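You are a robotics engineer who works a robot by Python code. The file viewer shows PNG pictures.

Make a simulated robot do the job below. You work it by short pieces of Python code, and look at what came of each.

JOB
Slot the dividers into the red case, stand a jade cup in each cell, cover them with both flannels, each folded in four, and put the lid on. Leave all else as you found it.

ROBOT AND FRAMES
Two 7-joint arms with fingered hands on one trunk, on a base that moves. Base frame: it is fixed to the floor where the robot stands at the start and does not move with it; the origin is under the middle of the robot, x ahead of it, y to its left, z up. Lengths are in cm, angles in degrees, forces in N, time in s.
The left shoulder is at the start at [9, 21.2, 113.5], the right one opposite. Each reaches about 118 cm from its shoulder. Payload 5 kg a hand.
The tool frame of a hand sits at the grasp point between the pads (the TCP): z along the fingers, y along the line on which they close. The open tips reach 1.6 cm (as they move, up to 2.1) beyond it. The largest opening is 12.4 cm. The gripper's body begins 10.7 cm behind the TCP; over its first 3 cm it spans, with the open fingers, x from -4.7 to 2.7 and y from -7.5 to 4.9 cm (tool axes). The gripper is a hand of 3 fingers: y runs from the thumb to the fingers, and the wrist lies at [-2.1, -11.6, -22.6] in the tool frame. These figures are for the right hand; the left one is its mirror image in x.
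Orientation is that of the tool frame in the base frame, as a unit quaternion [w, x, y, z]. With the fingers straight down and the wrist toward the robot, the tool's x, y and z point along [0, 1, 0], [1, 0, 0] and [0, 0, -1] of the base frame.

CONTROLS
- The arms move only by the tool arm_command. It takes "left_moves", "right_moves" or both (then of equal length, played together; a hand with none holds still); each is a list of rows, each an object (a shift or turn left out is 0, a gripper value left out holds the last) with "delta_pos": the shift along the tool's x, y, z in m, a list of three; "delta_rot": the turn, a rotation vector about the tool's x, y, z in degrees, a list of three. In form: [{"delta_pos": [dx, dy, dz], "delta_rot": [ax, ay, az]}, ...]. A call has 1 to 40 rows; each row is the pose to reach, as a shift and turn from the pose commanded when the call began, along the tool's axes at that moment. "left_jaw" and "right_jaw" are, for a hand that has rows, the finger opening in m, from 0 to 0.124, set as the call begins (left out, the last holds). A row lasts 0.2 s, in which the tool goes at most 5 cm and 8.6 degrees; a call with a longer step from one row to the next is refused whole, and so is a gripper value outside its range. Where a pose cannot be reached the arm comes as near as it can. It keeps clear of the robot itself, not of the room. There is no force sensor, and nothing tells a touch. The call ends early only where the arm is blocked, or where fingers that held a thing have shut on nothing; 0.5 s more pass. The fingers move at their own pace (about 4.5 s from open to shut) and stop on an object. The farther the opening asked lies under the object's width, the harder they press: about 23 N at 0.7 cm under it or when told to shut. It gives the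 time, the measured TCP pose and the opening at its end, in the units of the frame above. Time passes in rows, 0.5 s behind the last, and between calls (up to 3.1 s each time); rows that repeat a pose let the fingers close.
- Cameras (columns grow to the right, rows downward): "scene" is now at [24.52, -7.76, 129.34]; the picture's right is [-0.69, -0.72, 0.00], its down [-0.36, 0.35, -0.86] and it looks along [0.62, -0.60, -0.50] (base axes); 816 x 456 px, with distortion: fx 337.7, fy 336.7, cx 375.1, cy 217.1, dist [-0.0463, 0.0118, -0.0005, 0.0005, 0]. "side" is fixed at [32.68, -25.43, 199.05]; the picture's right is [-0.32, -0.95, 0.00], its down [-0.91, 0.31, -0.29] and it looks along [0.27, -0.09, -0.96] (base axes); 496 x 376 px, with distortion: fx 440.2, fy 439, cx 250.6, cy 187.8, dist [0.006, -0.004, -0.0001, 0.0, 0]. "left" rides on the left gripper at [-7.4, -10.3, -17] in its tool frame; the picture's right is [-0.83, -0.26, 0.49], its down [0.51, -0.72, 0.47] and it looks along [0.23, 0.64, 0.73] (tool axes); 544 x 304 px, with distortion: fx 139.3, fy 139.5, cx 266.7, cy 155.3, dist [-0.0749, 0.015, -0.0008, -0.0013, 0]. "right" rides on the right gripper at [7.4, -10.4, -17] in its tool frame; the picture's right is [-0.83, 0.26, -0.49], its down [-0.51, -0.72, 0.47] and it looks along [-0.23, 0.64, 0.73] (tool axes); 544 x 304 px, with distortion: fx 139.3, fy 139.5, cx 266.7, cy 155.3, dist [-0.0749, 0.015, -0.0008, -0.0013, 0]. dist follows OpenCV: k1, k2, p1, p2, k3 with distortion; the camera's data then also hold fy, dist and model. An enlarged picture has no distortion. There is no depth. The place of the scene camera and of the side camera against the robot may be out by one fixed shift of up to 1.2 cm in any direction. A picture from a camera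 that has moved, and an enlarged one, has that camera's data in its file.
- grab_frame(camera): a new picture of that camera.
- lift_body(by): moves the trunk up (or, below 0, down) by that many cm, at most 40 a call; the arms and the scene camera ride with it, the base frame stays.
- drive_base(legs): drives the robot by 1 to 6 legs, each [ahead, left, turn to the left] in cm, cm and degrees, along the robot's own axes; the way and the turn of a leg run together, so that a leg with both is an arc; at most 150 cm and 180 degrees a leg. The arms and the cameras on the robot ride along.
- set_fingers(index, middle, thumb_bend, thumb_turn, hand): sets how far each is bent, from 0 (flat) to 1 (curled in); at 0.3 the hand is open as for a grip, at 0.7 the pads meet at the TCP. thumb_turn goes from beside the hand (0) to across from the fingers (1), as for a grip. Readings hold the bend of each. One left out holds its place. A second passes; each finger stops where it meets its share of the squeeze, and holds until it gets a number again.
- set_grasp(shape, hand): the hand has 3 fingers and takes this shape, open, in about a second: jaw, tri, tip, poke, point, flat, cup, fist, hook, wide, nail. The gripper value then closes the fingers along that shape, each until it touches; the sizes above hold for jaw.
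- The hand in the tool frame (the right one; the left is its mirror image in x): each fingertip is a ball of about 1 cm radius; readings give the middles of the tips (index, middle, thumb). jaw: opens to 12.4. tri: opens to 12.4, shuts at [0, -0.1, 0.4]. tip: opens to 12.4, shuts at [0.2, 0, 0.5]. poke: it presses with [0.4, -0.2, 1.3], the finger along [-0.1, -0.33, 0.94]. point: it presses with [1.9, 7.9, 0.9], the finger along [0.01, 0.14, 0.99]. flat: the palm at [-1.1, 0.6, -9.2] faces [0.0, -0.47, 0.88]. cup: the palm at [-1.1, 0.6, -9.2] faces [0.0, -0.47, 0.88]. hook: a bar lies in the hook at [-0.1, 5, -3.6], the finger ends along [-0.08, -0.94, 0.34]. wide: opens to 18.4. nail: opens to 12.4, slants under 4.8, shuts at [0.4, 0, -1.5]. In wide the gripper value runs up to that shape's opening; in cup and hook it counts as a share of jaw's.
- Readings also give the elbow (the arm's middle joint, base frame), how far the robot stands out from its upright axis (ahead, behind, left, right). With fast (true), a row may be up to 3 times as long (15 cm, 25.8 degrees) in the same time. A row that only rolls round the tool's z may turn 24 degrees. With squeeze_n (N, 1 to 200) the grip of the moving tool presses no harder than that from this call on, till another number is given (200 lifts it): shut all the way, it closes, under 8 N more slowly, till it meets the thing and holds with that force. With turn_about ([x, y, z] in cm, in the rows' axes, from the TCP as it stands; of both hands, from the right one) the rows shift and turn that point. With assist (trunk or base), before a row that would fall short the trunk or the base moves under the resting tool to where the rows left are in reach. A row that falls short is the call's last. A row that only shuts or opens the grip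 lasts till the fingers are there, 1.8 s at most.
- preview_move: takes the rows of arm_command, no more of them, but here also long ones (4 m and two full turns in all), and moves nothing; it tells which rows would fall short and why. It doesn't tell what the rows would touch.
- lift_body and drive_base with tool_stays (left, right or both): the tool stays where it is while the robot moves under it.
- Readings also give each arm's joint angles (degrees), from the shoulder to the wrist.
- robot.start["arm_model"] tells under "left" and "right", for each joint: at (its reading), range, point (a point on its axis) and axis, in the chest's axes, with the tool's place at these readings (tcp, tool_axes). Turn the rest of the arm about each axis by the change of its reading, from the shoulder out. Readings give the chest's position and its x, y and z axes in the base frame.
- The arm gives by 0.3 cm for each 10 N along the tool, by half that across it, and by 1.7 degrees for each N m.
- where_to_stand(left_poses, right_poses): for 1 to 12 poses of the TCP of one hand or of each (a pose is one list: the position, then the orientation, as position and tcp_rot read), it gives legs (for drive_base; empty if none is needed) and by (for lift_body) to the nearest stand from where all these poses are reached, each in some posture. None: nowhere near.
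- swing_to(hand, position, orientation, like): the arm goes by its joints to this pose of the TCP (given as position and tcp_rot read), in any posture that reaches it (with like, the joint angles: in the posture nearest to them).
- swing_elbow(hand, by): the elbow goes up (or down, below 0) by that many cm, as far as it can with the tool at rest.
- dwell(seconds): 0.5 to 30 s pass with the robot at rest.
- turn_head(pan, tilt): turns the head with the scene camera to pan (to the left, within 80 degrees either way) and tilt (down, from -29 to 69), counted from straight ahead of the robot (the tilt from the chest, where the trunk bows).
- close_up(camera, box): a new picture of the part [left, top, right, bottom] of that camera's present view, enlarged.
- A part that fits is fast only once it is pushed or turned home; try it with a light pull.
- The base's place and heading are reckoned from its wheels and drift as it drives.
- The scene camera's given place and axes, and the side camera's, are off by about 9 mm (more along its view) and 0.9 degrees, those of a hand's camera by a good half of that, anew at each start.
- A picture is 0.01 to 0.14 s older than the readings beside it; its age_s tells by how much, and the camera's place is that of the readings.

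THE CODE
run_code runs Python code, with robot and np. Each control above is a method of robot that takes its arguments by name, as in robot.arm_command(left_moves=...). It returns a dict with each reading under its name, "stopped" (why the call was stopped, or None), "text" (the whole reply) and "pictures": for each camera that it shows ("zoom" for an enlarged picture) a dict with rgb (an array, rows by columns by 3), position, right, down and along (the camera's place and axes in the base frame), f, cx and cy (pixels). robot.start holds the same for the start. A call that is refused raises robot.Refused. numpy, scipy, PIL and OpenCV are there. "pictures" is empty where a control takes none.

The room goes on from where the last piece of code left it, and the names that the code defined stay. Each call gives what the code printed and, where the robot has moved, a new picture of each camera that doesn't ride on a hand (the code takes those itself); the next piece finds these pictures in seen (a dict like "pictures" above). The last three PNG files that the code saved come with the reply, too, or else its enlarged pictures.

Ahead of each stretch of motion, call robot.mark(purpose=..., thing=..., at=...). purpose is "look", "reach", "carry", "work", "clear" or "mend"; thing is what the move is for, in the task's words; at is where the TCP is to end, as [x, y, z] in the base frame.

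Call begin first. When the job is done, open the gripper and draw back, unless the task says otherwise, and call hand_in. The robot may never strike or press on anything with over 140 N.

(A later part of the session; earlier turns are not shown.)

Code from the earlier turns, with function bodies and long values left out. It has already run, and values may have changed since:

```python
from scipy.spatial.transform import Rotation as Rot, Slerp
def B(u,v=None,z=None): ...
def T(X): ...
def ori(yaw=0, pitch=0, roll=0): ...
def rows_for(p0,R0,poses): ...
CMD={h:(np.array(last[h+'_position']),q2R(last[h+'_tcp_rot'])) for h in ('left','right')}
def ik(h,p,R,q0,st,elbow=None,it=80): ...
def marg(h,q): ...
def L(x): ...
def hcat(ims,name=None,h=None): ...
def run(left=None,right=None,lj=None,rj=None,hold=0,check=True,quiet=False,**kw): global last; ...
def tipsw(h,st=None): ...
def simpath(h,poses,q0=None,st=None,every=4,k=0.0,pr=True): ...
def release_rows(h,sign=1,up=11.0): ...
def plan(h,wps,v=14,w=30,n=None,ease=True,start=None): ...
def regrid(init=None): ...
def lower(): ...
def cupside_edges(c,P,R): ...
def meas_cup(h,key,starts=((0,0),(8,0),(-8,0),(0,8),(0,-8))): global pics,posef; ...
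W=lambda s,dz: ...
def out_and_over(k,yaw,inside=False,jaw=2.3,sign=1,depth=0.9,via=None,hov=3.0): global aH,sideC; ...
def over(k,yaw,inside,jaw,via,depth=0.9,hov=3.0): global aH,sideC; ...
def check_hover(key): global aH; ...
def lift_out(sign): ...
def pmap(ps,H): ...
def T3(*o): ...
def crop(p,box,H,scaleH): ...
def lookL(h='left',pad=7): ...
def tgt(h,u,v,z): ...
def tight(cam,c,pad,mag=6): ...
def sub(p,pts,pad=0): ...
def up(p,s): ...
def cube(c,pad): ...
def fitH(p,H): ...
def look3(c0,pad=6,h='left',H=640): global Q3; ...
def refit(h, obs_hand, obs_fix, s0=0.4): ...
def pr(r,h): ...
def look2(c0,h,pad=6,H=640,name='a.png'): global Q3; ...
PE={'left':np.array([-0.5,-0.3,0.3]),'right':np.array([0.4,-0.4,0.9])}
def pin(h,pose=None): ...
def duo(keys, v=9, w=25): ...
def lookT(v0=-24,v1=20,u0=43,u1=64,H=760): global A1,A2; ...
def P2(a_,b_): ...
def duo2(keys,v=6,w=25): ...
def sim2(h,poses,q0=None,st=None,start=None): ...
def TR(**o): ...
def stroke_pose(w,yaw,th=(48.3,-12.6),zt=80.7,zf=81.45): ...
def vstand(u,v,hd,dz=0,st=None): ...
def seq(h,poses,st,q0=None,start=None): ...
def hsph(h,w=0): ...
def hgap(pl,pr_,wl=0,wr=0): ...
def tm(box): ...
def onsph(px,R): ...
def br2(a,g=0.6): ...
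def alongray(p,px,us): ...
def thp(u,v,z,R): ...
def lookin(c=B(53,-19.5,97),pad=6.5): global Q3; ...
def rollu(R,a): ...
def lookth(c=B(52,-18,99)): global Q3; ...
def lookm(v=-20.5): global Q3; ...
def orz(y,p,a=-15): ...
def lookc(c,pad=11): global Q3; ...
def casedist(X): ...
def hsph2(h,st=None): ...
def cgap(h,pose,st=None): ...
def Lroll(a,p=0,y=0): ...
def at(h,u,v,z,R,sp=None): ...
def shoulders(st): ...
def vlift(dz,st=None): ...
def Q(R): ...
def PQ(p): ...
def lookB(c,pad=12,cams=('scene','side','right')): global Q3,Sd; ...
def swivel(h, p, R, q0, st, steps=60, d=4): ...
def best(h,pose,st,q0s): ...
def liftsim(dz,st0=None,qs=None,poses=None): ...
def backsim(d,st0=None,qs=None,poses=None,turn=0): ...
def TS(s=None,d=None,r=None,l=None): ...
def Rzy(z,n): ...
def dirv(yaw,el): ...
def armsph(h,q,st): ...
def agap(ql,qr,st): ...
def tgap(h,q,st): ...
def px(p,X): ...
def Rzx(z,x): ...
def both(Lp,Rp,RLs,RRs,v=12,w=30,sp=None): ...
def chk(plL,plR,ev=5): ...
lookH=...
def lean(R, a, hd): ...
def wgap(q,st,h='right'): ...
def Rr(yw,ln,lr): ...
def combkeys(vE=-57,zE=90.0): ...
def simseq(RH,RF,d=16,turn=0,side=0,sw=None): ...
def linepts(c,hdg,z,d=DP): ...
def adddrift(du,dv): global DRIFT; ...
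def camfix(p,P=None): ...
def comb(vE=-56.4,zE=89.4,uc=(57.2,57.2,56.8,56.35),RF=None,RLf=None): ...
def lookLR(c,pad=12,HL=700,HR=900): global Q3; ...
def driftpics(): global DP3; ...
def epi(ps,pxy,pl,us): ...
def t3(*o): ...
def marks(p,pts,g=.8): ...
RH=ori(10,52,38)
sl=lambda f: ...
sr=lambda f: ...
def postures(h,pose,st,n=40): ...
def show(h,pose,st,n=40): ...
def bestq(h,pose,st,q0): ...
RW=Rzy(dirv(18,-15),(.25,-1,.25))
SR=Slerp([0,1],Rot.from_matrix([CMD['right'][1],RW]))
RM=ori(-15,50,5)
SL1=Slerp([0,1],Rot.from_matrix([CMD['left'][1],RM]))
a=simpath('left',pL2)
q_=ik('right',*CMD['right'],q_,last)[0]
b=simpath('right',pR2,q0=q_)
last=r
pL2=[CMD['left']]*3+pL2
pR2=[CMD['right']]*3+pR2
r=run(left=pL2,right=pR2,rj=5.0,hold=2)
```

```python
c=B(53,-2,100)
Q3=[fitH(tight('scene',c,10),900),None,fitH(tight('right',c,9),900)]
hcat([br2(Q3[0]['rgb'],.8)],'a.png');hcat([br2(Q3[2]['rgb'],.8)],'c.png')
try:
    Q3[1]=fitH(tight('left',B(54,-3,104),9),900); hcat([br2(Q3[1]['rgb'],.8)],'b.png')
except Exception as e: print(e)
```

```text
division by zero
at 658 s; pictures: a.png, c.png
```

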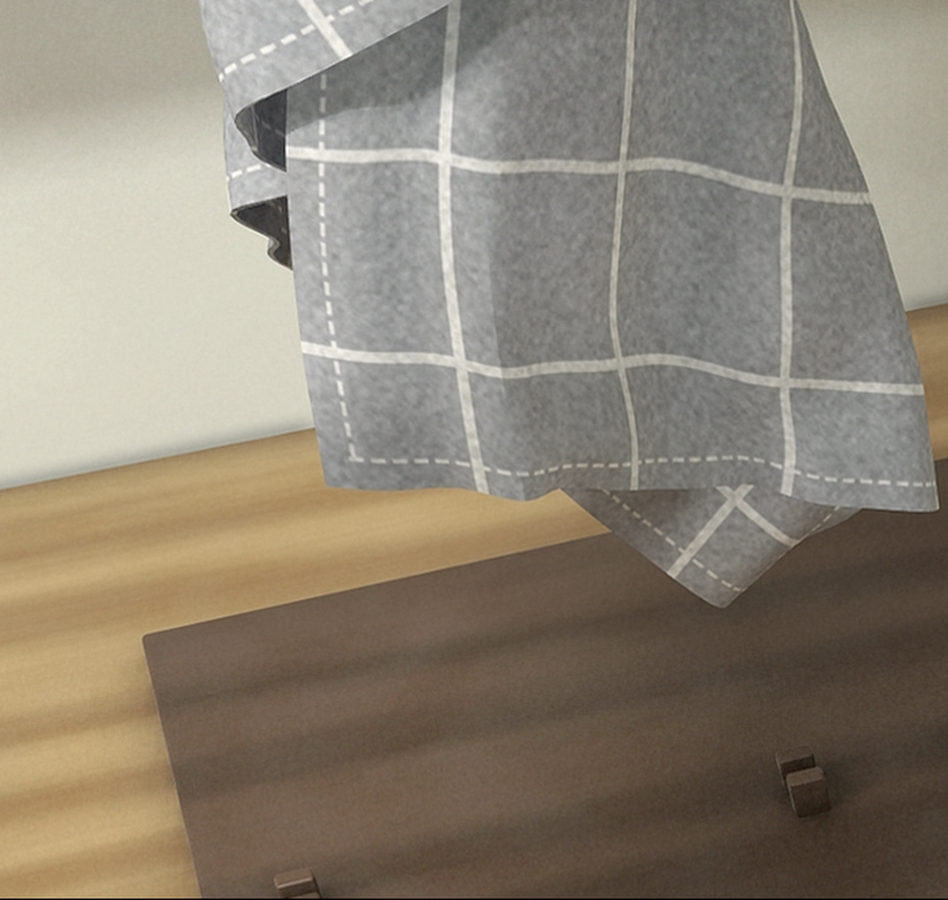

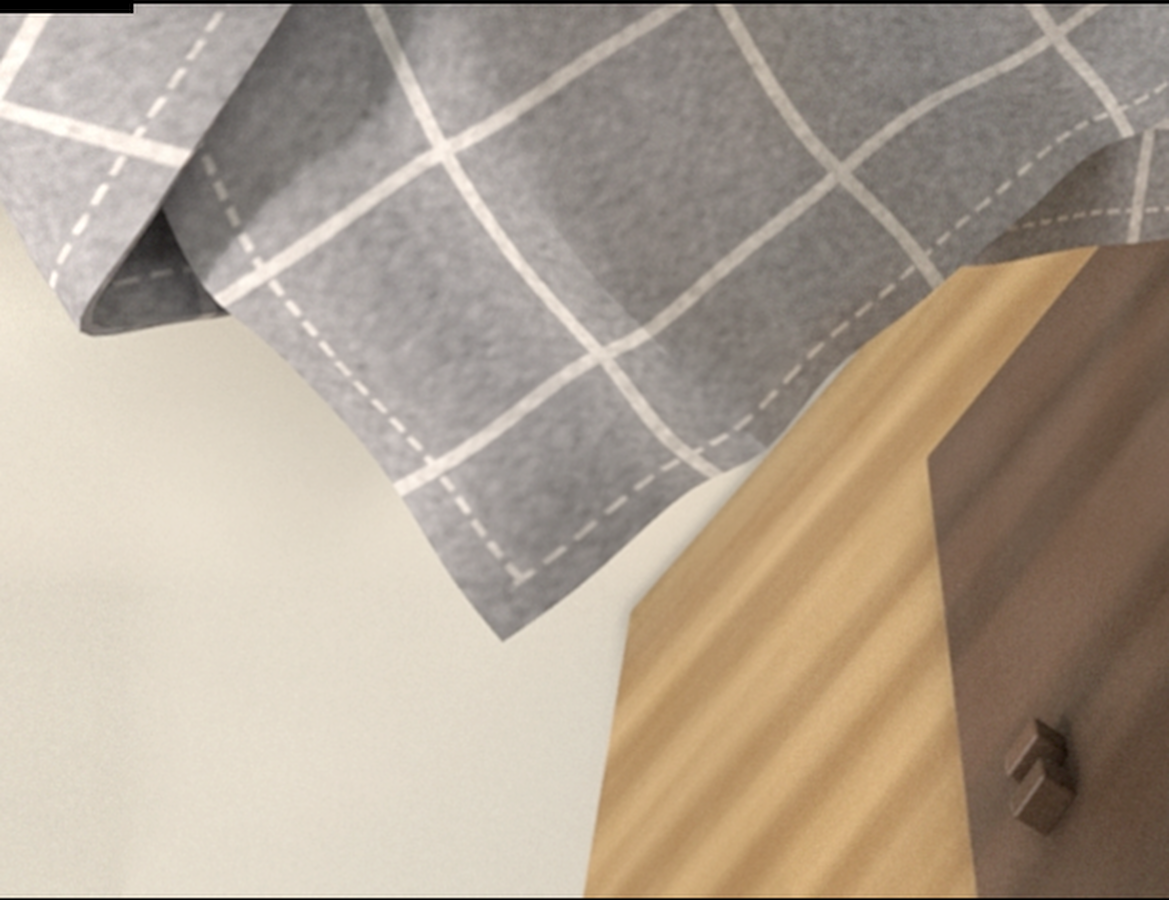

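```python
for nm,s,rr in (('B',(326,487),(502,641)),('hem',(352,459),(518,579)),('l1edge',(303,348),(400,488)),('l2edge',(288,153),(222,302)),('x11',(459,364),(603,353)),('x12',(619,362),(838,175)),('x13',(785,382),(1053,38)),('s1',(482,492),(720,473)),('x21',(444,159),(443,152))):
    print(nm,TR(s=s,r=rr))
```

```text
B (array([ 53.9,   1.2, 100.8]), [0.01, 0.01])
hem (array([ 53.9,   0.6, 101.2]), [0.0, 0.0])
l1edge (array([ 54.7,   0.8, 103.2]), [0.02, 0.02])
l2edge (array([ 54.4,  -0.1, 107. ]), [0.07, 0.07])
x11 (array([ 54. ,  -1.9, 102.6]), [0.02, 0.02])
x12 (array([ 54.9,  -5. , 101.6]), [0.03, 0.03])
x13 (array([ 55.3,  -8.3, 100.2]), [0.02, 0.02])
s1 (array([ 53.7,  -1.6, 100.1]), [0.0, 0.0])
x21 (array([ 54.2,  -2.7, 106.5]), [0.07, 0.07])
at 658 s; pictures: none, as the robot has not moved
```

```python
PE['right']=np.array([0.45,-0.3,0.2])
ql=np.array(last['left_joint angles'],float); res=[]
q00=np.array([63,-8,-42,78,-100,-100,154.])
for yw in (-33,-40,-47,-54):
  for el in (0,10,20):
    for nz in (-.3,0,.3):
        R_=Rzy(dirv(yw,el),np.r_[dirv(yw-90,0)[:2],nz]); pose=at('right',54,0,102,R_)
        q,e,a,P=ik('right',*pose,q00,last,it=40)
        S_=swivel('right',*pose,q,last) if e<1.5 else []
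        S_=[s for s in S_ if marg('right',s[0])>0.5]
        if not S_: continue
        b=max(S_,key=lambda s:marg('right',s[0]))
        res.append((round(-T(R_[:,1])[0],2),yw,el,nz,b[0].round(0).astype(int).tolist(),round(marg('right',b[0])),T(b[1][3]).round(0),T(b[1][5]).round(0),agap(ql,b[0],last)[0],tgap('right',b[0],last)))
for x in sorted(res,key=lambda x:-x[0]): print(x)
```

```text
(np.float64(0.77), -47, 20, 0.3, [71, -20, -34, 54, -112, -111, 160], 3, array([10., -2., 87.]), array([48., 20., 89.]), 14.2, 2.4)
(np.float64(0.73), -47, 10, 0, [72, -22, -33, 59, -98, -114, 166], 1, array([11., -0., 88.]), array([48., 23., 96.]), 9.7, 7.3)
(np.float64(0.73), -47, 10, 0.3, [71, -20, -35, 59, -106, -111, 151], 3, array([10., -2., 87.]), array([47., 21., 93.]), 12.1, 5.5)
(np.float64(0.7), -47, 0, 0.3, [71, -21, -35, 64, -100, -112, 144], 2, array([10., -1., 87.]), array([46., 22., 97.]), 9.2, 8.1)
(np.float64(0.69), -40, 20, 0.3, [69, -16, -39, 62, -108, -107, 160], 7, array([ 9., -5., 85.]), array([46., 19., 89.]), 15.2, 2.4)
(np.float64(0.65), -40, 10, 0.3, [69, -15, -42, 67, -99, -108, 150], 7, array([ 9., -5., 85.]), array([44., 20., 93.]), 12.5, 5.9)
(np.float64(0.64), -40, 0, 0, [70, -19, -37, 70, -88, -112, 156], 3, array([10., -2., 86.]), array([ 44.,  22., 100.]), 7.0, 10.6)
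(np.float64(0.64), -40, 10, 0, [70, -18, -38, 67, -93, -110, 164], 5, array([ 9., -3., 86.]), array([45., 22., 96.]), 10.0, 8.1)
(np.float64(0.62), -40, 0, -0.3, [71, -22, -34, 71, -81, -113, 170], 1, array([10., -1., 87.]), array([ 44.,  22., 103.]), 4.4, 12.7)
(np.float64(0.62), -40, 0, 0.3, [68, -17, -39, 71, -95, -107, 142], 6, array([ 9., -4., 85.]), array([43., 21., 97.]), 9.6, 9.0)
(np.float64(0.6), -33, 20, 0.3, [67, -12, -43, 68, -103, -102, 160], 11, array([ 8., -8., 83.]), array([43., 18., 89.]), 13.9, 2.5)
(np.float64(0.56), -33, 10, 0.3, [67, -12, -43, 74, -96, -102, 150], 11, array([ 8., -8., 83.]), array([42., 19., 93.]), 11.8, 6.1)
(np.float64(0.54), -33, 0, 0, [69, -15, -41, 77, -83, -108, 154], 7, array([ 9., -5., 84.]), array([ 41.,  21., 100.]), 7.5, 11.5)
(np.float64(0.54), -33, 10, 0, [68, -14, -42, 74, -88, -106, 163], 9, array([ 8., -6., 84.]), array([42., 20., 96.]), 8.8, 9.1)
(np.float64(0.54), -33, 20, 0, [70, -11, -47, 70, -90, -108, 171], 1, array([10., -9., 85.]), array([43., 20., 92.]), 10.7, 5.3)
(np.float64(0.52), -33, 0, -0.3, [69, -18, -37, 78, -77, -109, 167], 5, array([ 9., -3., 85.]), array([ 41.,  21., 103.]), 4.9, 13.4)
(np.float64(0.52), -33, 0, 0.3, [67, -13, -43, 78, -90, -104, 141], 10, array([ 8., -7., 83.]), array([41., 20., 97.]), 10.0, 10.1)
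at 658 s; pictures: none, as the robot has not moved
```

```python
RB=Rzy(dirv(-39,11),np.r_[dirv(-129,0)[:2],.3]); zB=T(RB[:,2]); GB=np.array([54.5,-.2,102.0])
SR=Slerp([0,1],Rot.from_matrix([CMD['right'][1],RB]))
pl=plan('right',[at('right',45.5,-8,101,SR(.45).as_matrix()),at('right',47,2.8,101,SR(.92).as_matrix()),at('right',*(GB-4.2*zB),RB,7)],v=13,w=30)
b=simpath('right',pl); print(min(agap(ql,y[0],last)[0] for y in b),min(tgap('right',y[0],last) for y in b))
print(robot.preview_move(right_moves=rows_for(*CMD['right'],pl+plan('right',[at('right',*GB,RB)],v=6,start=pl[-1])))['text'][:300])
```

```text
3 [ 46. -15. 101.] [ 39  -6 -18 123 -57 -54 107] m 17 e 0.0 elb [-12. -11.  72.] wr [ 22.  -6. 100.]
   7 [ 46.  -5. 101.] [  40  -20  -28  105 -103  -65  136] m 3 e 0.0 elb [-11.   0.  75.] wr [27. 12. 95.]
   11 [ 47.   1. 101.] [  52  -23  -32   80 -117  -93  149] m 0 e 0.1 elb [-2.  2. 80.] wr [36. 22. 92.]
   15 [ 51.   1. 101.] [  60  -23  -31   70 -115  -99  153] m 0 e 0.0 elb [ 4.  1. 83.] wr [41. 22. 92.]
4.4 5.1
every row is in reach
right fingertips at the last pose, as now bent (base frame): [[50.5, -14.9, 103.8], [50.3, -15.7, 101.5], [55.9, -11.1, 101.0]]
at 658 s; pictures: scene, side
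```

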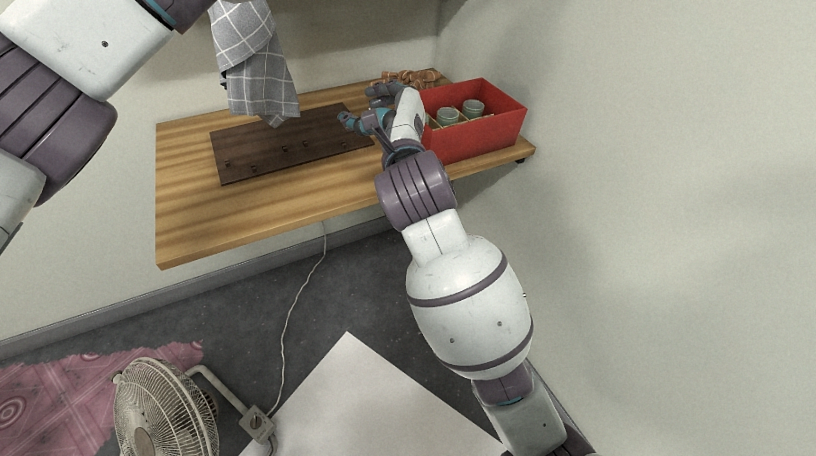

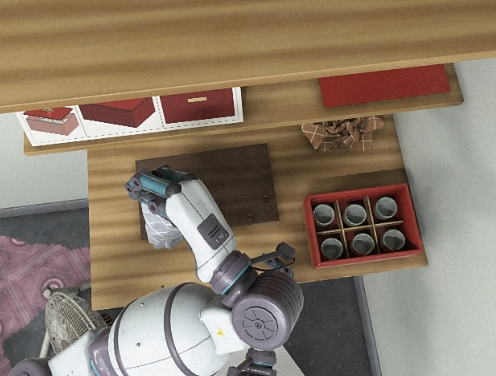

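```python
robot.mark(purpose='mend',thing='grey flannel second corner',at=list(at('right',*GB,RB)[0]))
r=run(right=pl,rj=3.8)
c=B(*GB)
Q3=[fitH(tight('scene',c,7),800),None,fitH(tight('right',c,6),900)]
tp=list(tipsw('right'))
hcat([marks(Q3[0],tp+[c])],'a.png');hcat([marks(Q3[2],tp+[c])],'c.png'); print(T(np.array(tp)))
```

```text
t 661.4 None
right T [ 51.16   1.06 101.18] err [-0.04 -0.02  0.06] 0.1 open 3.54 q [  71  -11  -52   70  -93 -115  148] elb [10. -8. 85.]
  tips [[0.81, 2.83, 0.47], [-1.6, 2.87, 0.56], [0.01, -2.87, 0.42]] [0.57, 0.57, 0.58, 1.0]
[[ 49.45   0.1  102.52]
 [ 49.41  -0.79 100.28]
 [ 53.07   3.91 100.17]]
at 661 s; pictures: scene, side, a.png, c.png
```

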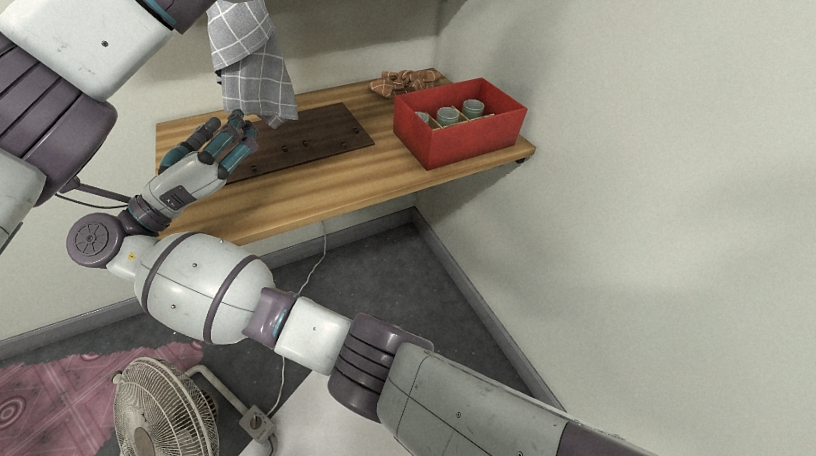

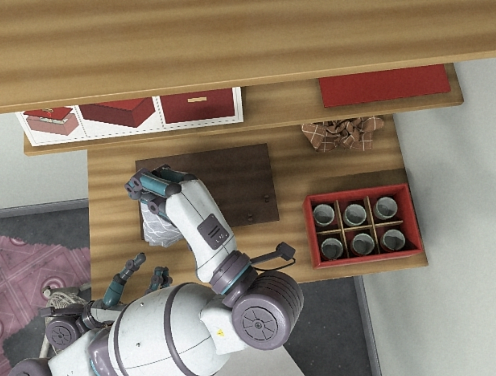

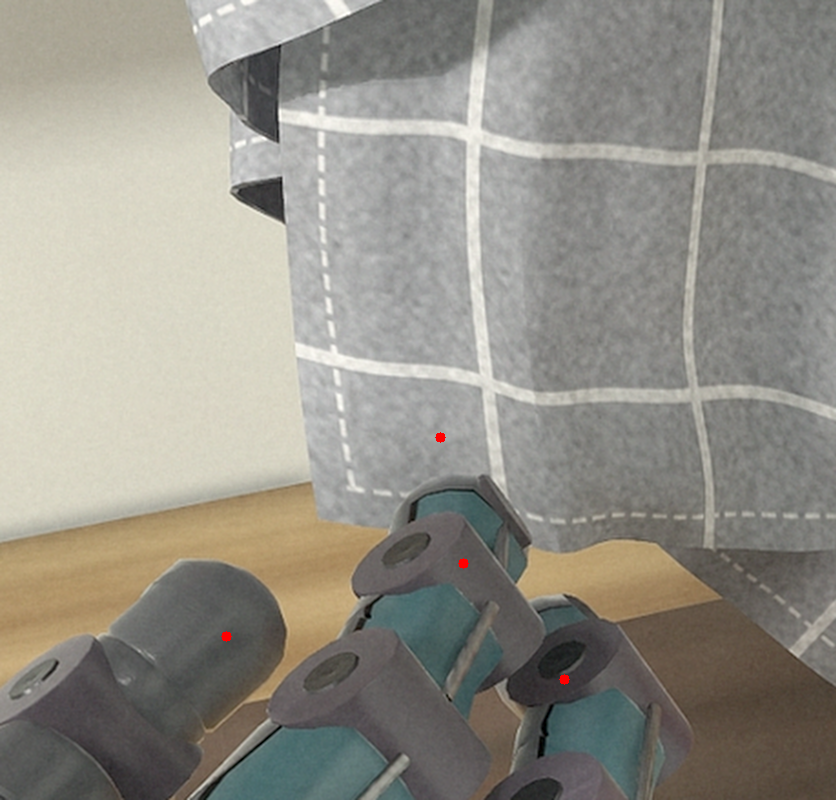

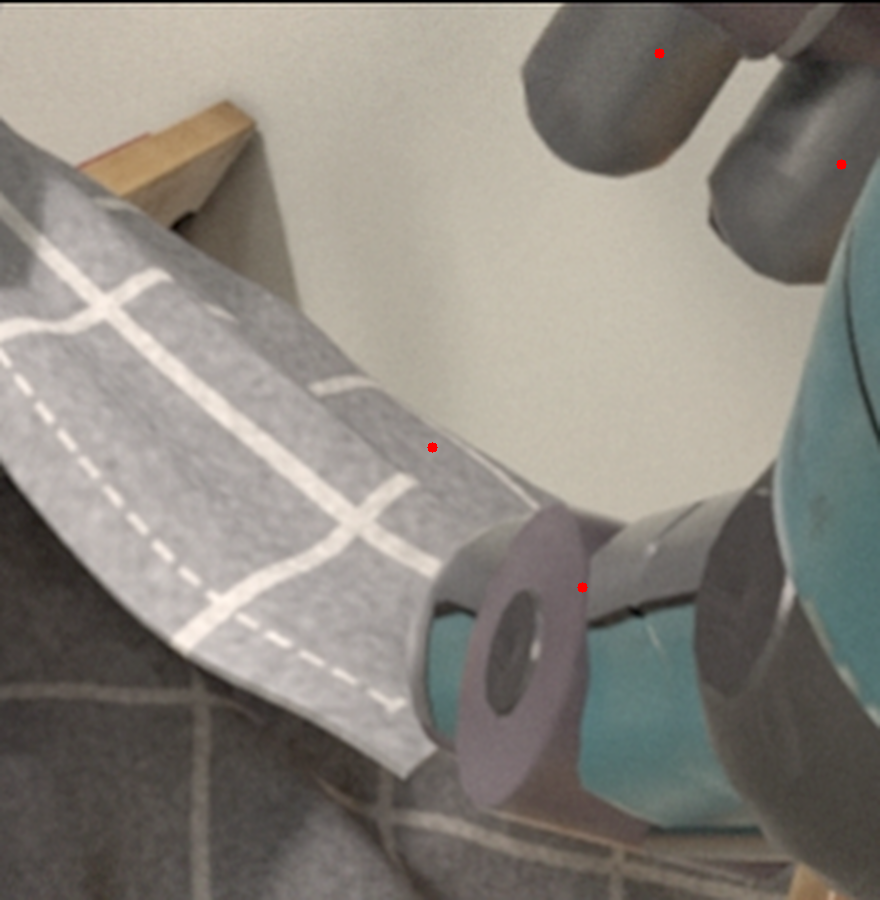

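```python
d=np.array([50,-35])
for nm,s,rr in (('B',(316,519),(407,777)),('hem',(352,489),(397,706)),('l1edge',(297,350),(180,645)),('x11',(486,384),(358,523)),('x21',(474,134),(106,307))):
    print(nm,TR(s=s,r=rr),TR(s=s,r=np.array(rr)+d))
Q3=[fitH(tight('scene',c,7),800),None,fitH(tight('right',c,6),900)]
hcat([marks(Q3[0],tp+[c]),marks(Q3[2],tp+[c])],'a.png',h=800)
```

```text
B (array([ 56.4,   2.1, 100.2]), [0.1, 0.1]) (array([ 55.9,   2.1, 100.2]), [0.12, 0.12])
hem (array([ 56.3,   1.4, 100.6]), [0.09, 0.09]) (array([ 55.8,   1.4, 100.6]), [0.13, 0.13])
l1edge (array([ 57.1,   1.5, 102.8]), [0.13, 0.13]) (array([ 56.6,   1.5, 102.8]), [0.09, 0.09])
x11 (array([ 56.1,  -1.2, 102.1]), [0.11, 0.11]) (array([ 55.5,  -1.2, 102.1]), [0.14, 0.14])
x21 (array([ 56.3,  -2.1, 106. ]), [0.12, 0.12]) (array([ 55.7,  -2.2, 106. ]), [0.14, 0.14])
at 661 s; pictures: a.png
```

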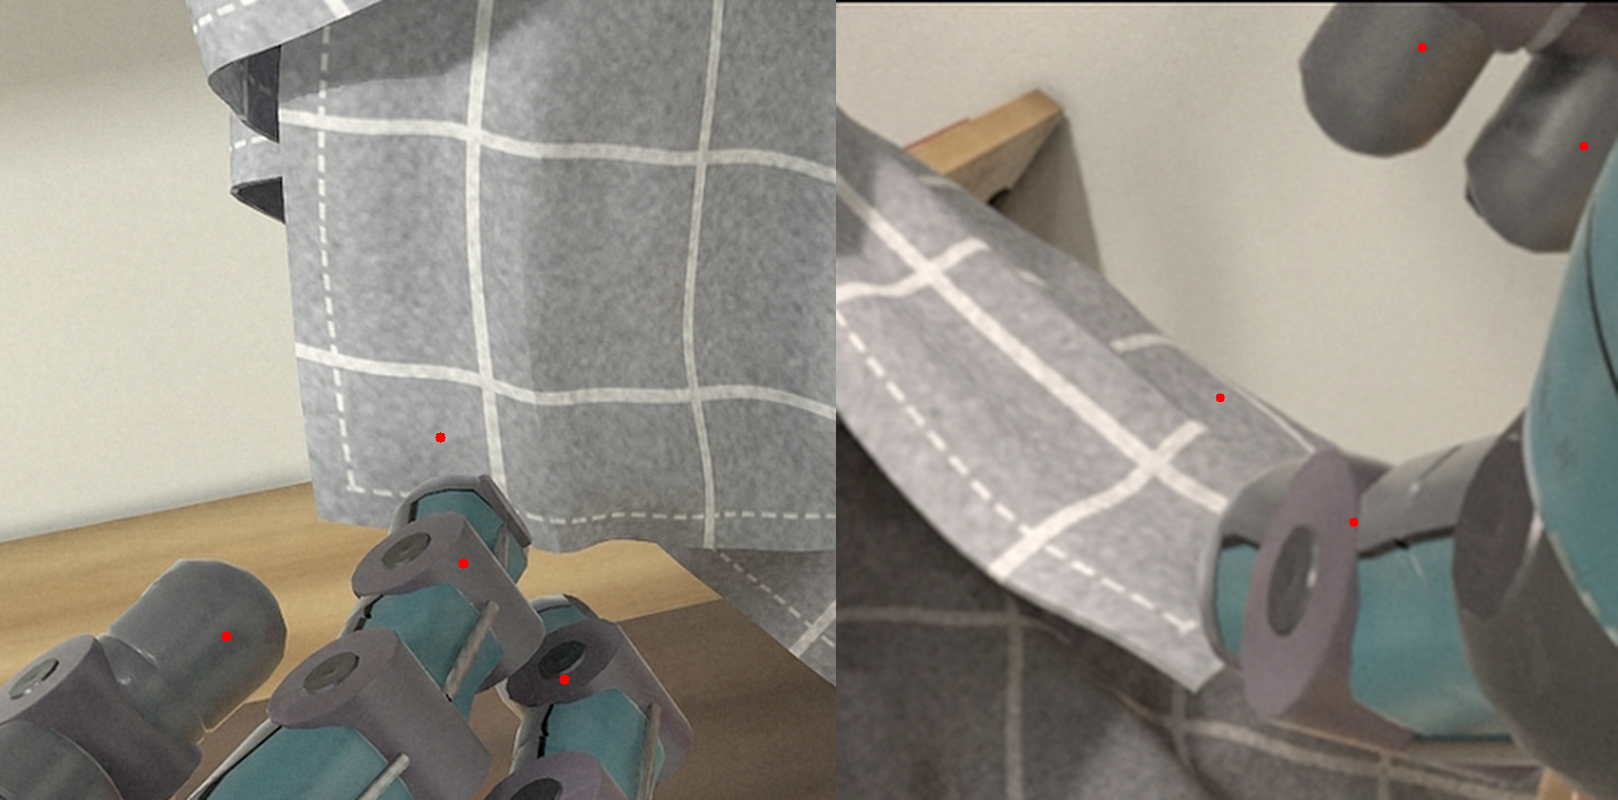

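```python
th=np.array([0.01,-2.87,0.42]); off=T(RB@(th-PE['right']))
t1=np.array([57.3,3.7,100.7]); t2=np.array([57.45,1.15,100.7])
print(t2-off)
pl=plan('right',[at('right',*(t1-off),RB),at('right',*(t2-off),RB,4)],v=6)
r=run(right=pl)
if r is not None and not r['stopped']:
    c=B(56,0.5,101.5); Q3=[fitH(tight('scene',c,6),800),None,fitH(tight('right',c,5),900)]
    hcat([br2(Q3[0]['rgb'],.8),br2(Q3[2]['rgb'],.7)],'a.png',h=800)
```

```text
[ 55.64  -0.4  101.79]
t 663.9 None
right T [ 55.47  -1.71 101.77] err [-0.07 -0.01  0.06] 0.2 open 3.54 q [  76  -10  -52   64  -86 -115  152] elb [ 13. -10.  88.]
  tips [[0.81, 2.83, 0.47], [-1.6, 2.87, 0.56], [0.01, -2.87, 0.42]] [0.57, 0.57, 0.58, 1.0]
at 664 s; pictures: scene, side, a.png
```

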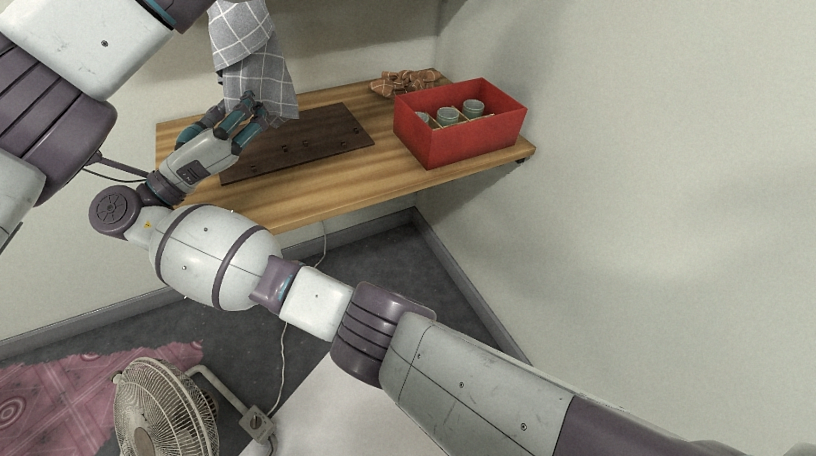

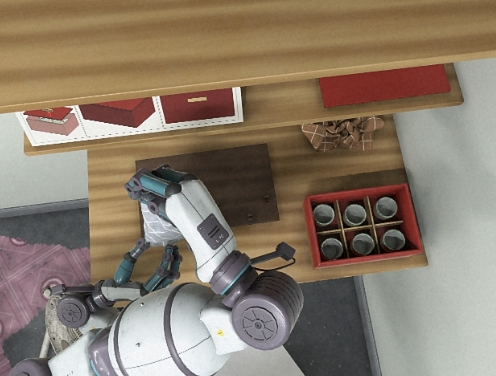

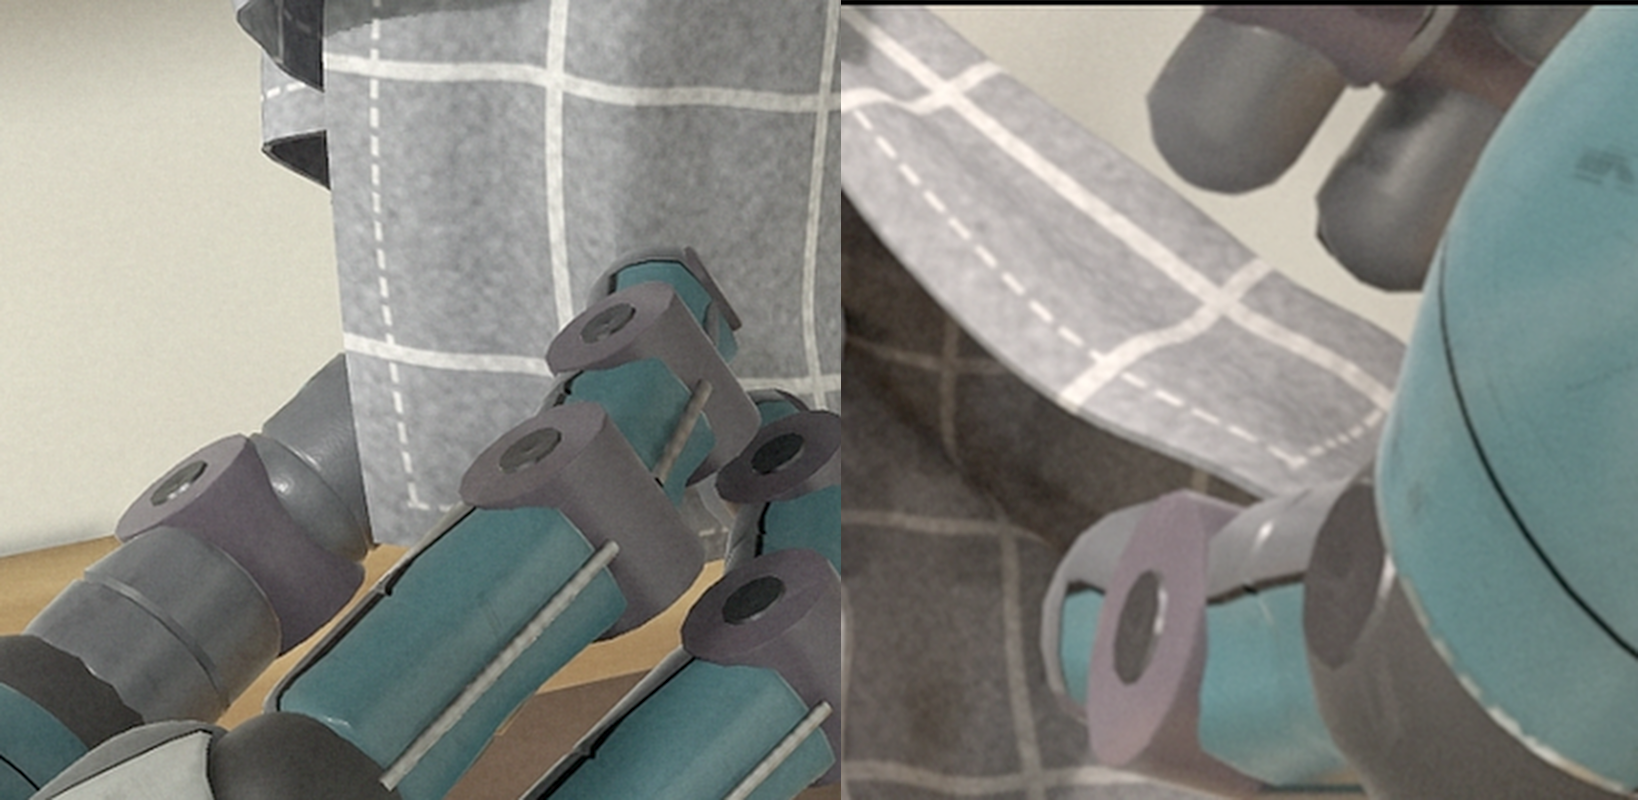

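```python
r=robot.set_fingers(index=.76,middle=.72,thumb_bend=.73,hand='right'); last=r; pr(r,'right')
c=B(55.6,-.3,101.7); Q3=[fitH(tight('scene',c,6),800),None,fitH(tight('right',c,5),900)]
hcat([br2(Q3[0]['rgb'],.8),br2(Q3[2]['rgb'],.7)],'a.png',h=800)
```

```text
665.1 [ 55.47  -1.72 101.77] 0.4 [0.72, 0.72, 0.7, 1.0] [[0.87, 0.64, -0.06], [-1.51, 0.46, 0.08], [0.21, -1.04, 0.42]]
at 666 s; pictures: scene, side, a.png
```

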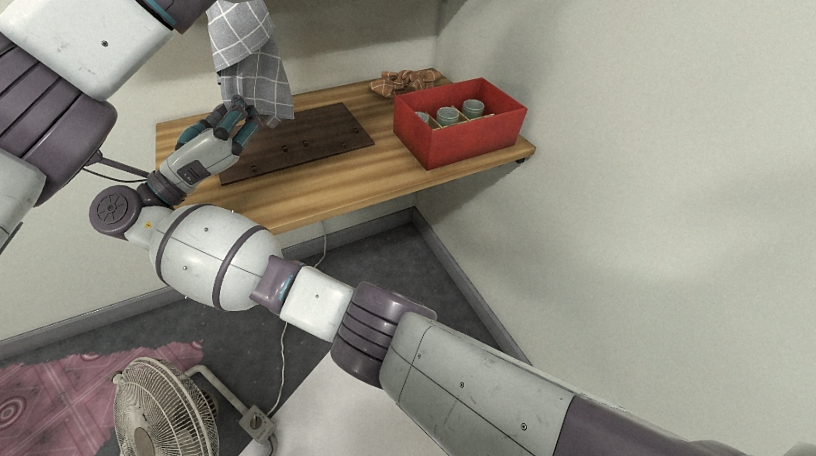

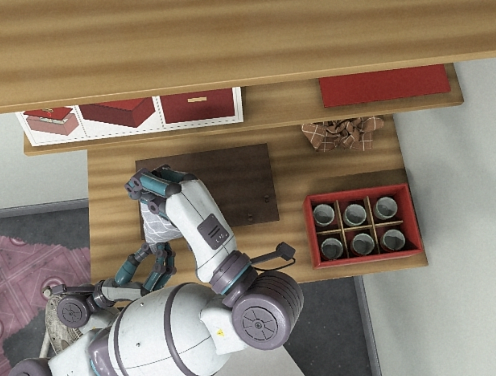

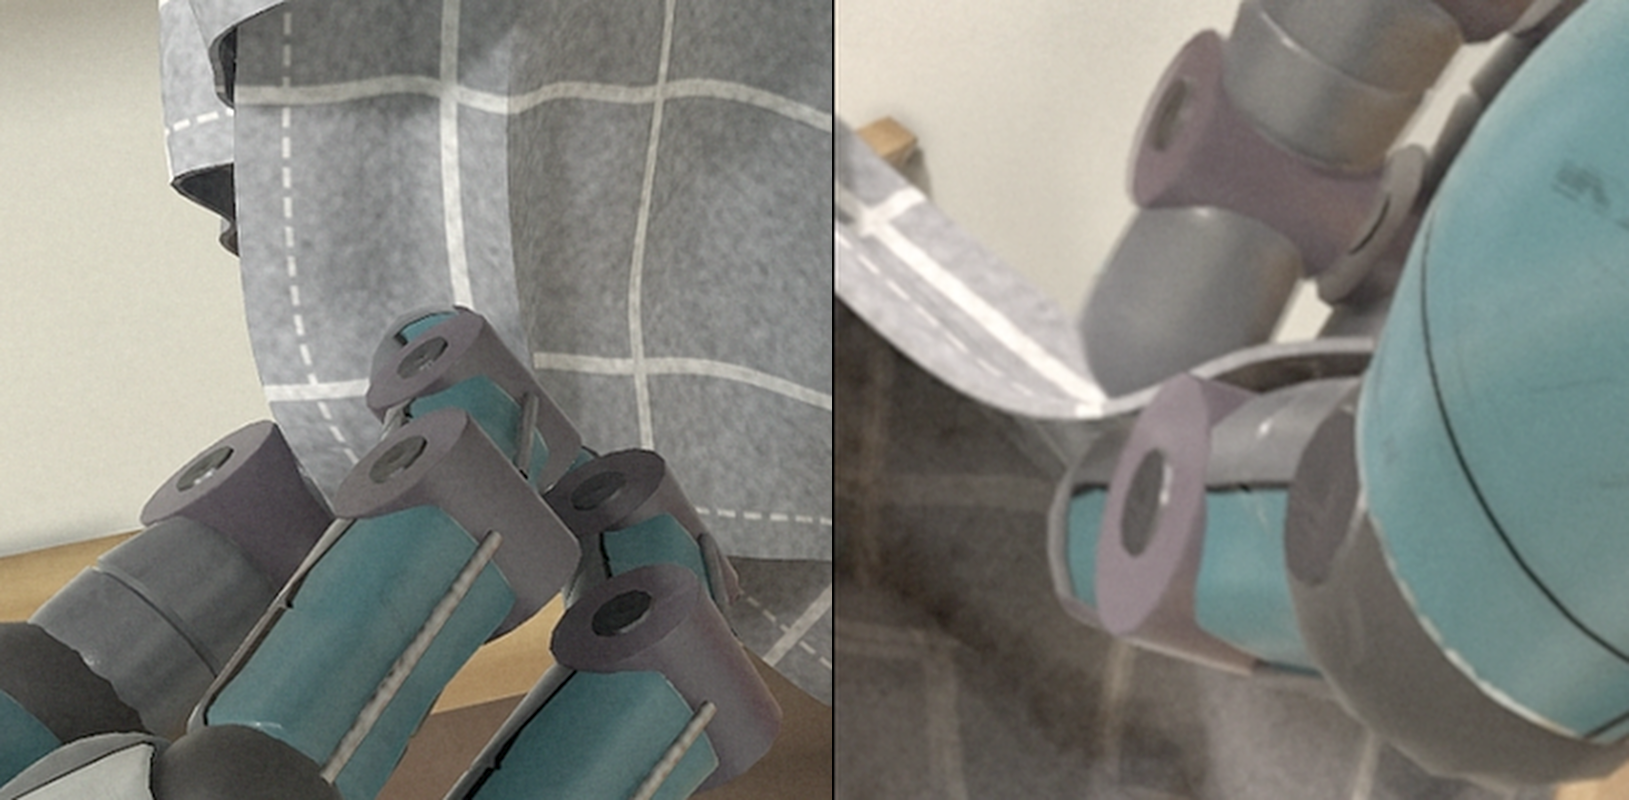

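```python
Lp=[(57,-4,133.5),(54,4,126),(47,16,114),(41.5,24.0,107)]
RLs=[ori(9,56,28),ori(-15,57,-8),ori(-36,24,-16),ori(-15,10,-5)]
Rp=[(49,-9,102.5),(46.5,-16,104),(44,-14,105),(41.5,-9.2,105.3)]
RRs=[orz(-9,100,57),orz(-7,36,76),orz(5,27,32),orz(5,18,0)]
plL,plR=both(Lp,Rp,RLs,RRs,v=13,w=36)
chk(plL,plR,4)
```

```text
3 [ 57.  -5. 135.] [ 114    3  -58   86  -32 -113   35] m 2 e 0.0 elb [ 30.  19. 115.] wr [ 36. -19. 137.]
   7 [ 56.  -3. 133.] [ 107   10  -52  102  -25 -104   39] m 11 e 0.0 elb [ 30.  25. 110.] wr [ 32. -10. 136.]
   11 [ 55.   0. 129.] [ 96  22 -40 117  -6 -85  43] m 27 e 0.0 elb [ 27.  36. 102.] wr [ 30.   4. 133.]
   15 [ 54.   5. 125.] [ 86  35 -30 122  20 -64  43] m 22 e 0.0 elb [21. 47. 98.] wr [ 32.  17. 129.]
   19 [ 51.  11. 119.] [ 84  48 -27 120  55 -61  32] m 24 e 0.0 elb [ 16.  56. 101.] wr [ 34.  27. 130.]
   23 [ 46.  18. 112.] [ 81  57 -26 119  73 -67  26] m 25 e 0.0 elb [ 11.  62. 104.] wr [ 34.  33. 128.]
   27 [ 42.  23. 107.] [ 81  64 -30 128  60 -80  44] m 16 e 0.0 elb [  8.  65. 106.] wr [ 29.  32. 127.]
   28 [ 42.  24. 107.] [ 81  64 -30 129  60 -81  45] m 15 e 0.0 elb [  8.  65. 107.] wr [ 28.  32. 127.]
   3 [ 51.  -7. 102.] [  69    8  -57   92  -83 -102  143] m 13 e 0.0 elb [  7. -24.  82.] wr [35.  9. 91.]
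   7 [ 48. -13. 103.] [ 65  20 -53 113 -64 -93 128] m 22 e 0.0 elb [  2. -33.  82.] wr [27.  0. 97.]
   11 [ 47. -16. 104.] [  68   15  -41  120  -41 -108  104] m 7 e 0.0 elb [  5. -30.  83.] wr [ 27.  -2. 110.]
   15 [ 46. -17. 104.] [  68    0  -23  118  -39 -115   73] m 0 e 0.1 elb [  8. -19.  83.] wr [ 29.  -6. 120.]
   19 [ 45. -17. 105.] [  67    7  -22  125  -21 -108   55] m 7 e 0.0 elb [  7. -24.  82.] wr [ 25. -10. 120.]
   23 [ 44. -15. 106.] [  68   13  -20  128    1 -103   37] m 12 e 0.0 elb [  7. -30.  84.] wr [ 24. -14. 121.]
   27 [ 42. -11. 106.] [  72   15  -21  127   18 -104   23] m 11 e 0.0 elb [  8. -31.  86.] wr [ 24. -14. 124.]
   28 [ 42. -11. 106.] [  72   15  -21  127   19 -104   22] m 11 e 0.0 elb [  8. -31.  86.] wr [ 24. -14. 124.]
n 29 dist [33.5, 33.0, 32.6, 32.1, 31.5, 31.1, 30.9, 30.7, 30.3, 30.1, 30.5, 31.6, 32.4, 33.0, 33.2]
agap (3.0, (8, 13)) tab 4.9 23.5 case (21.5, 5, 46.8)
every row is in reach
left fingertips at the last pose, as now bent (base frame): [[45.8, 13.6, 107.4], [47.1, 15.6, 107.0], [45.0, 15.0, 106.6]]
right fingertips at the last pose, as now bent (base frame): [[39.4, -18.5, 106.2], [39.2, -20.8, 106.0], [37.8, -
at 668 s; pictures: scene, side
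```

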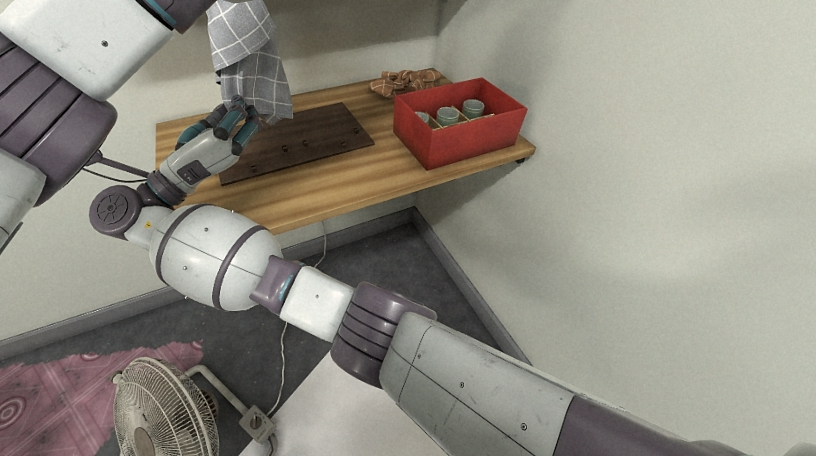

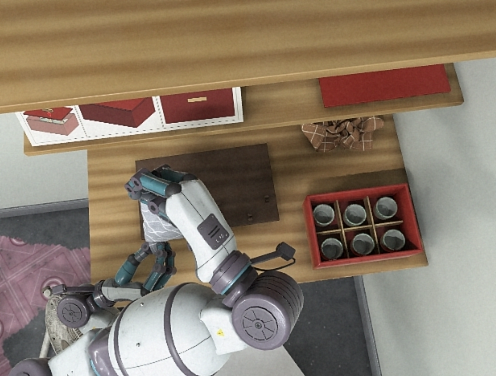

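```python
p=robot.grab_frame(camera='left')['pictures']['left']; p2=robot.grab_frame(camera='right')['pictures']['right']
hcat([br2(p['rgb'],.8)],'a.png',h=700); print(T(p['position']),T(p['along']),T(p['right']))
ks=list(robot.start['pictures']); print(ks)
hcat([robot.start['pictures'][k]['rgb'] for k in ks if k in ('left','right')] or [p2['rgb']],'b.png',h=500)
```

```text
[ 47.69 -23.8  132.84] [0.61 0.75 0.23] [ 0.6  -0.25 -0.76]
['scene', 'right', 'left', 'side']
at 668 s; pictures: a.png, b.png
```

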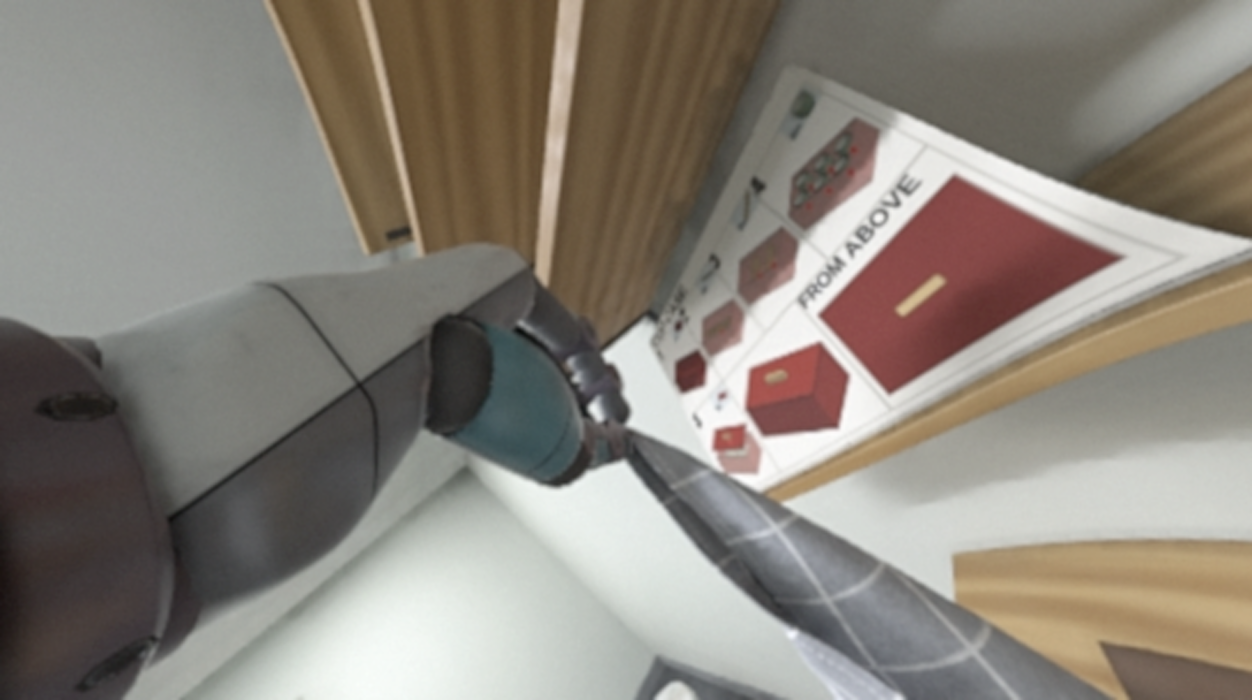

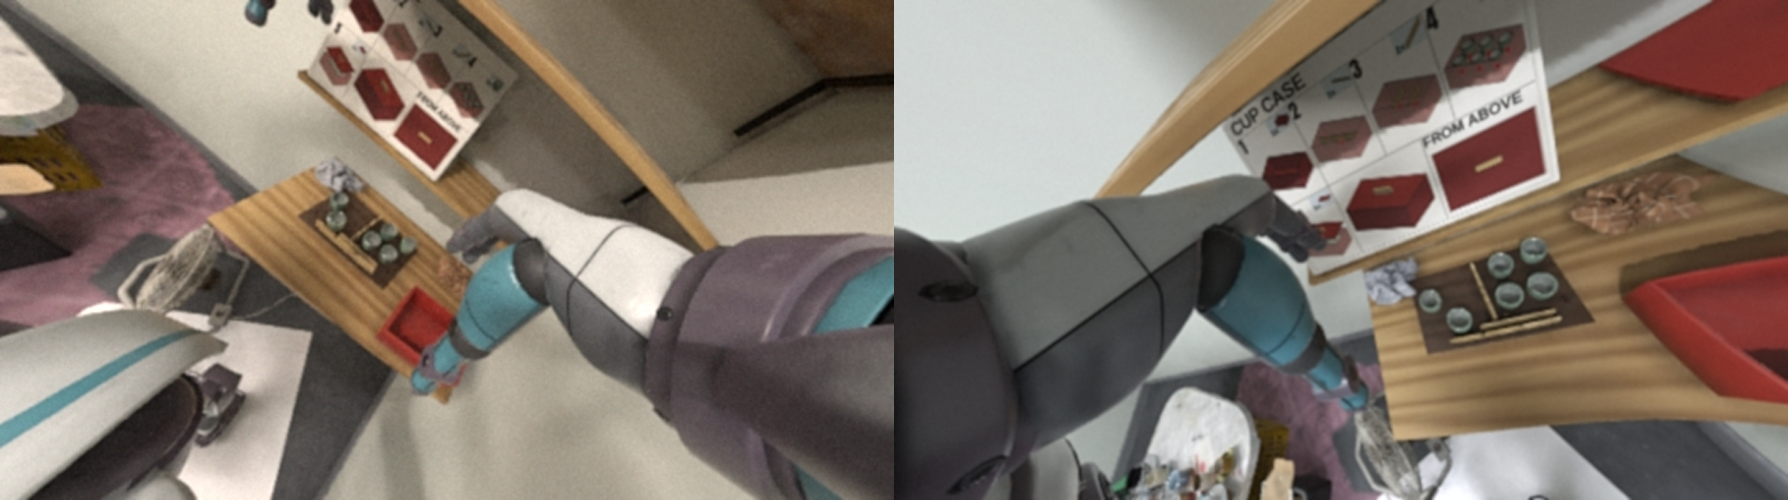

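```python
robot.mark(purpose='work',thing='grey flannel',at=list(plR[-1][0]))
r=run(left=plL,right=plR,hold=3)
lookH(B(42,7,95),21)
```

```text
t 674.3 None
left T [ 42.    23.74 107.22] err [ 0.02 -0.05  0.06] 0.1 open 0.36 q [ 80  63 -28 128  60 -82  44] elb [  8.  65. 106.]
  tips [[-1.02, 0.17, -0.2], [1.58, 0.49, 0.16], [0.01, -1.14, 0.38]] [0.73, 0.72, 0.7, 1.0]
right T [ 41.95 -10.71 105.88] err [-0.07 -0.01 -0.  ] 0.1 open 0.36 q [  74   19  -24  127   22 -102   26] elb [  8. -34.  87.]
  tips [[0.82, 0.39, -0.22], [-1.42, 0.39, 0.12], [-0.03, -1.24, 0.43]] [0.73, 0.72, 0.7, 1.0]
at 678 s; pictures: scene, side, a.png, b.png
```

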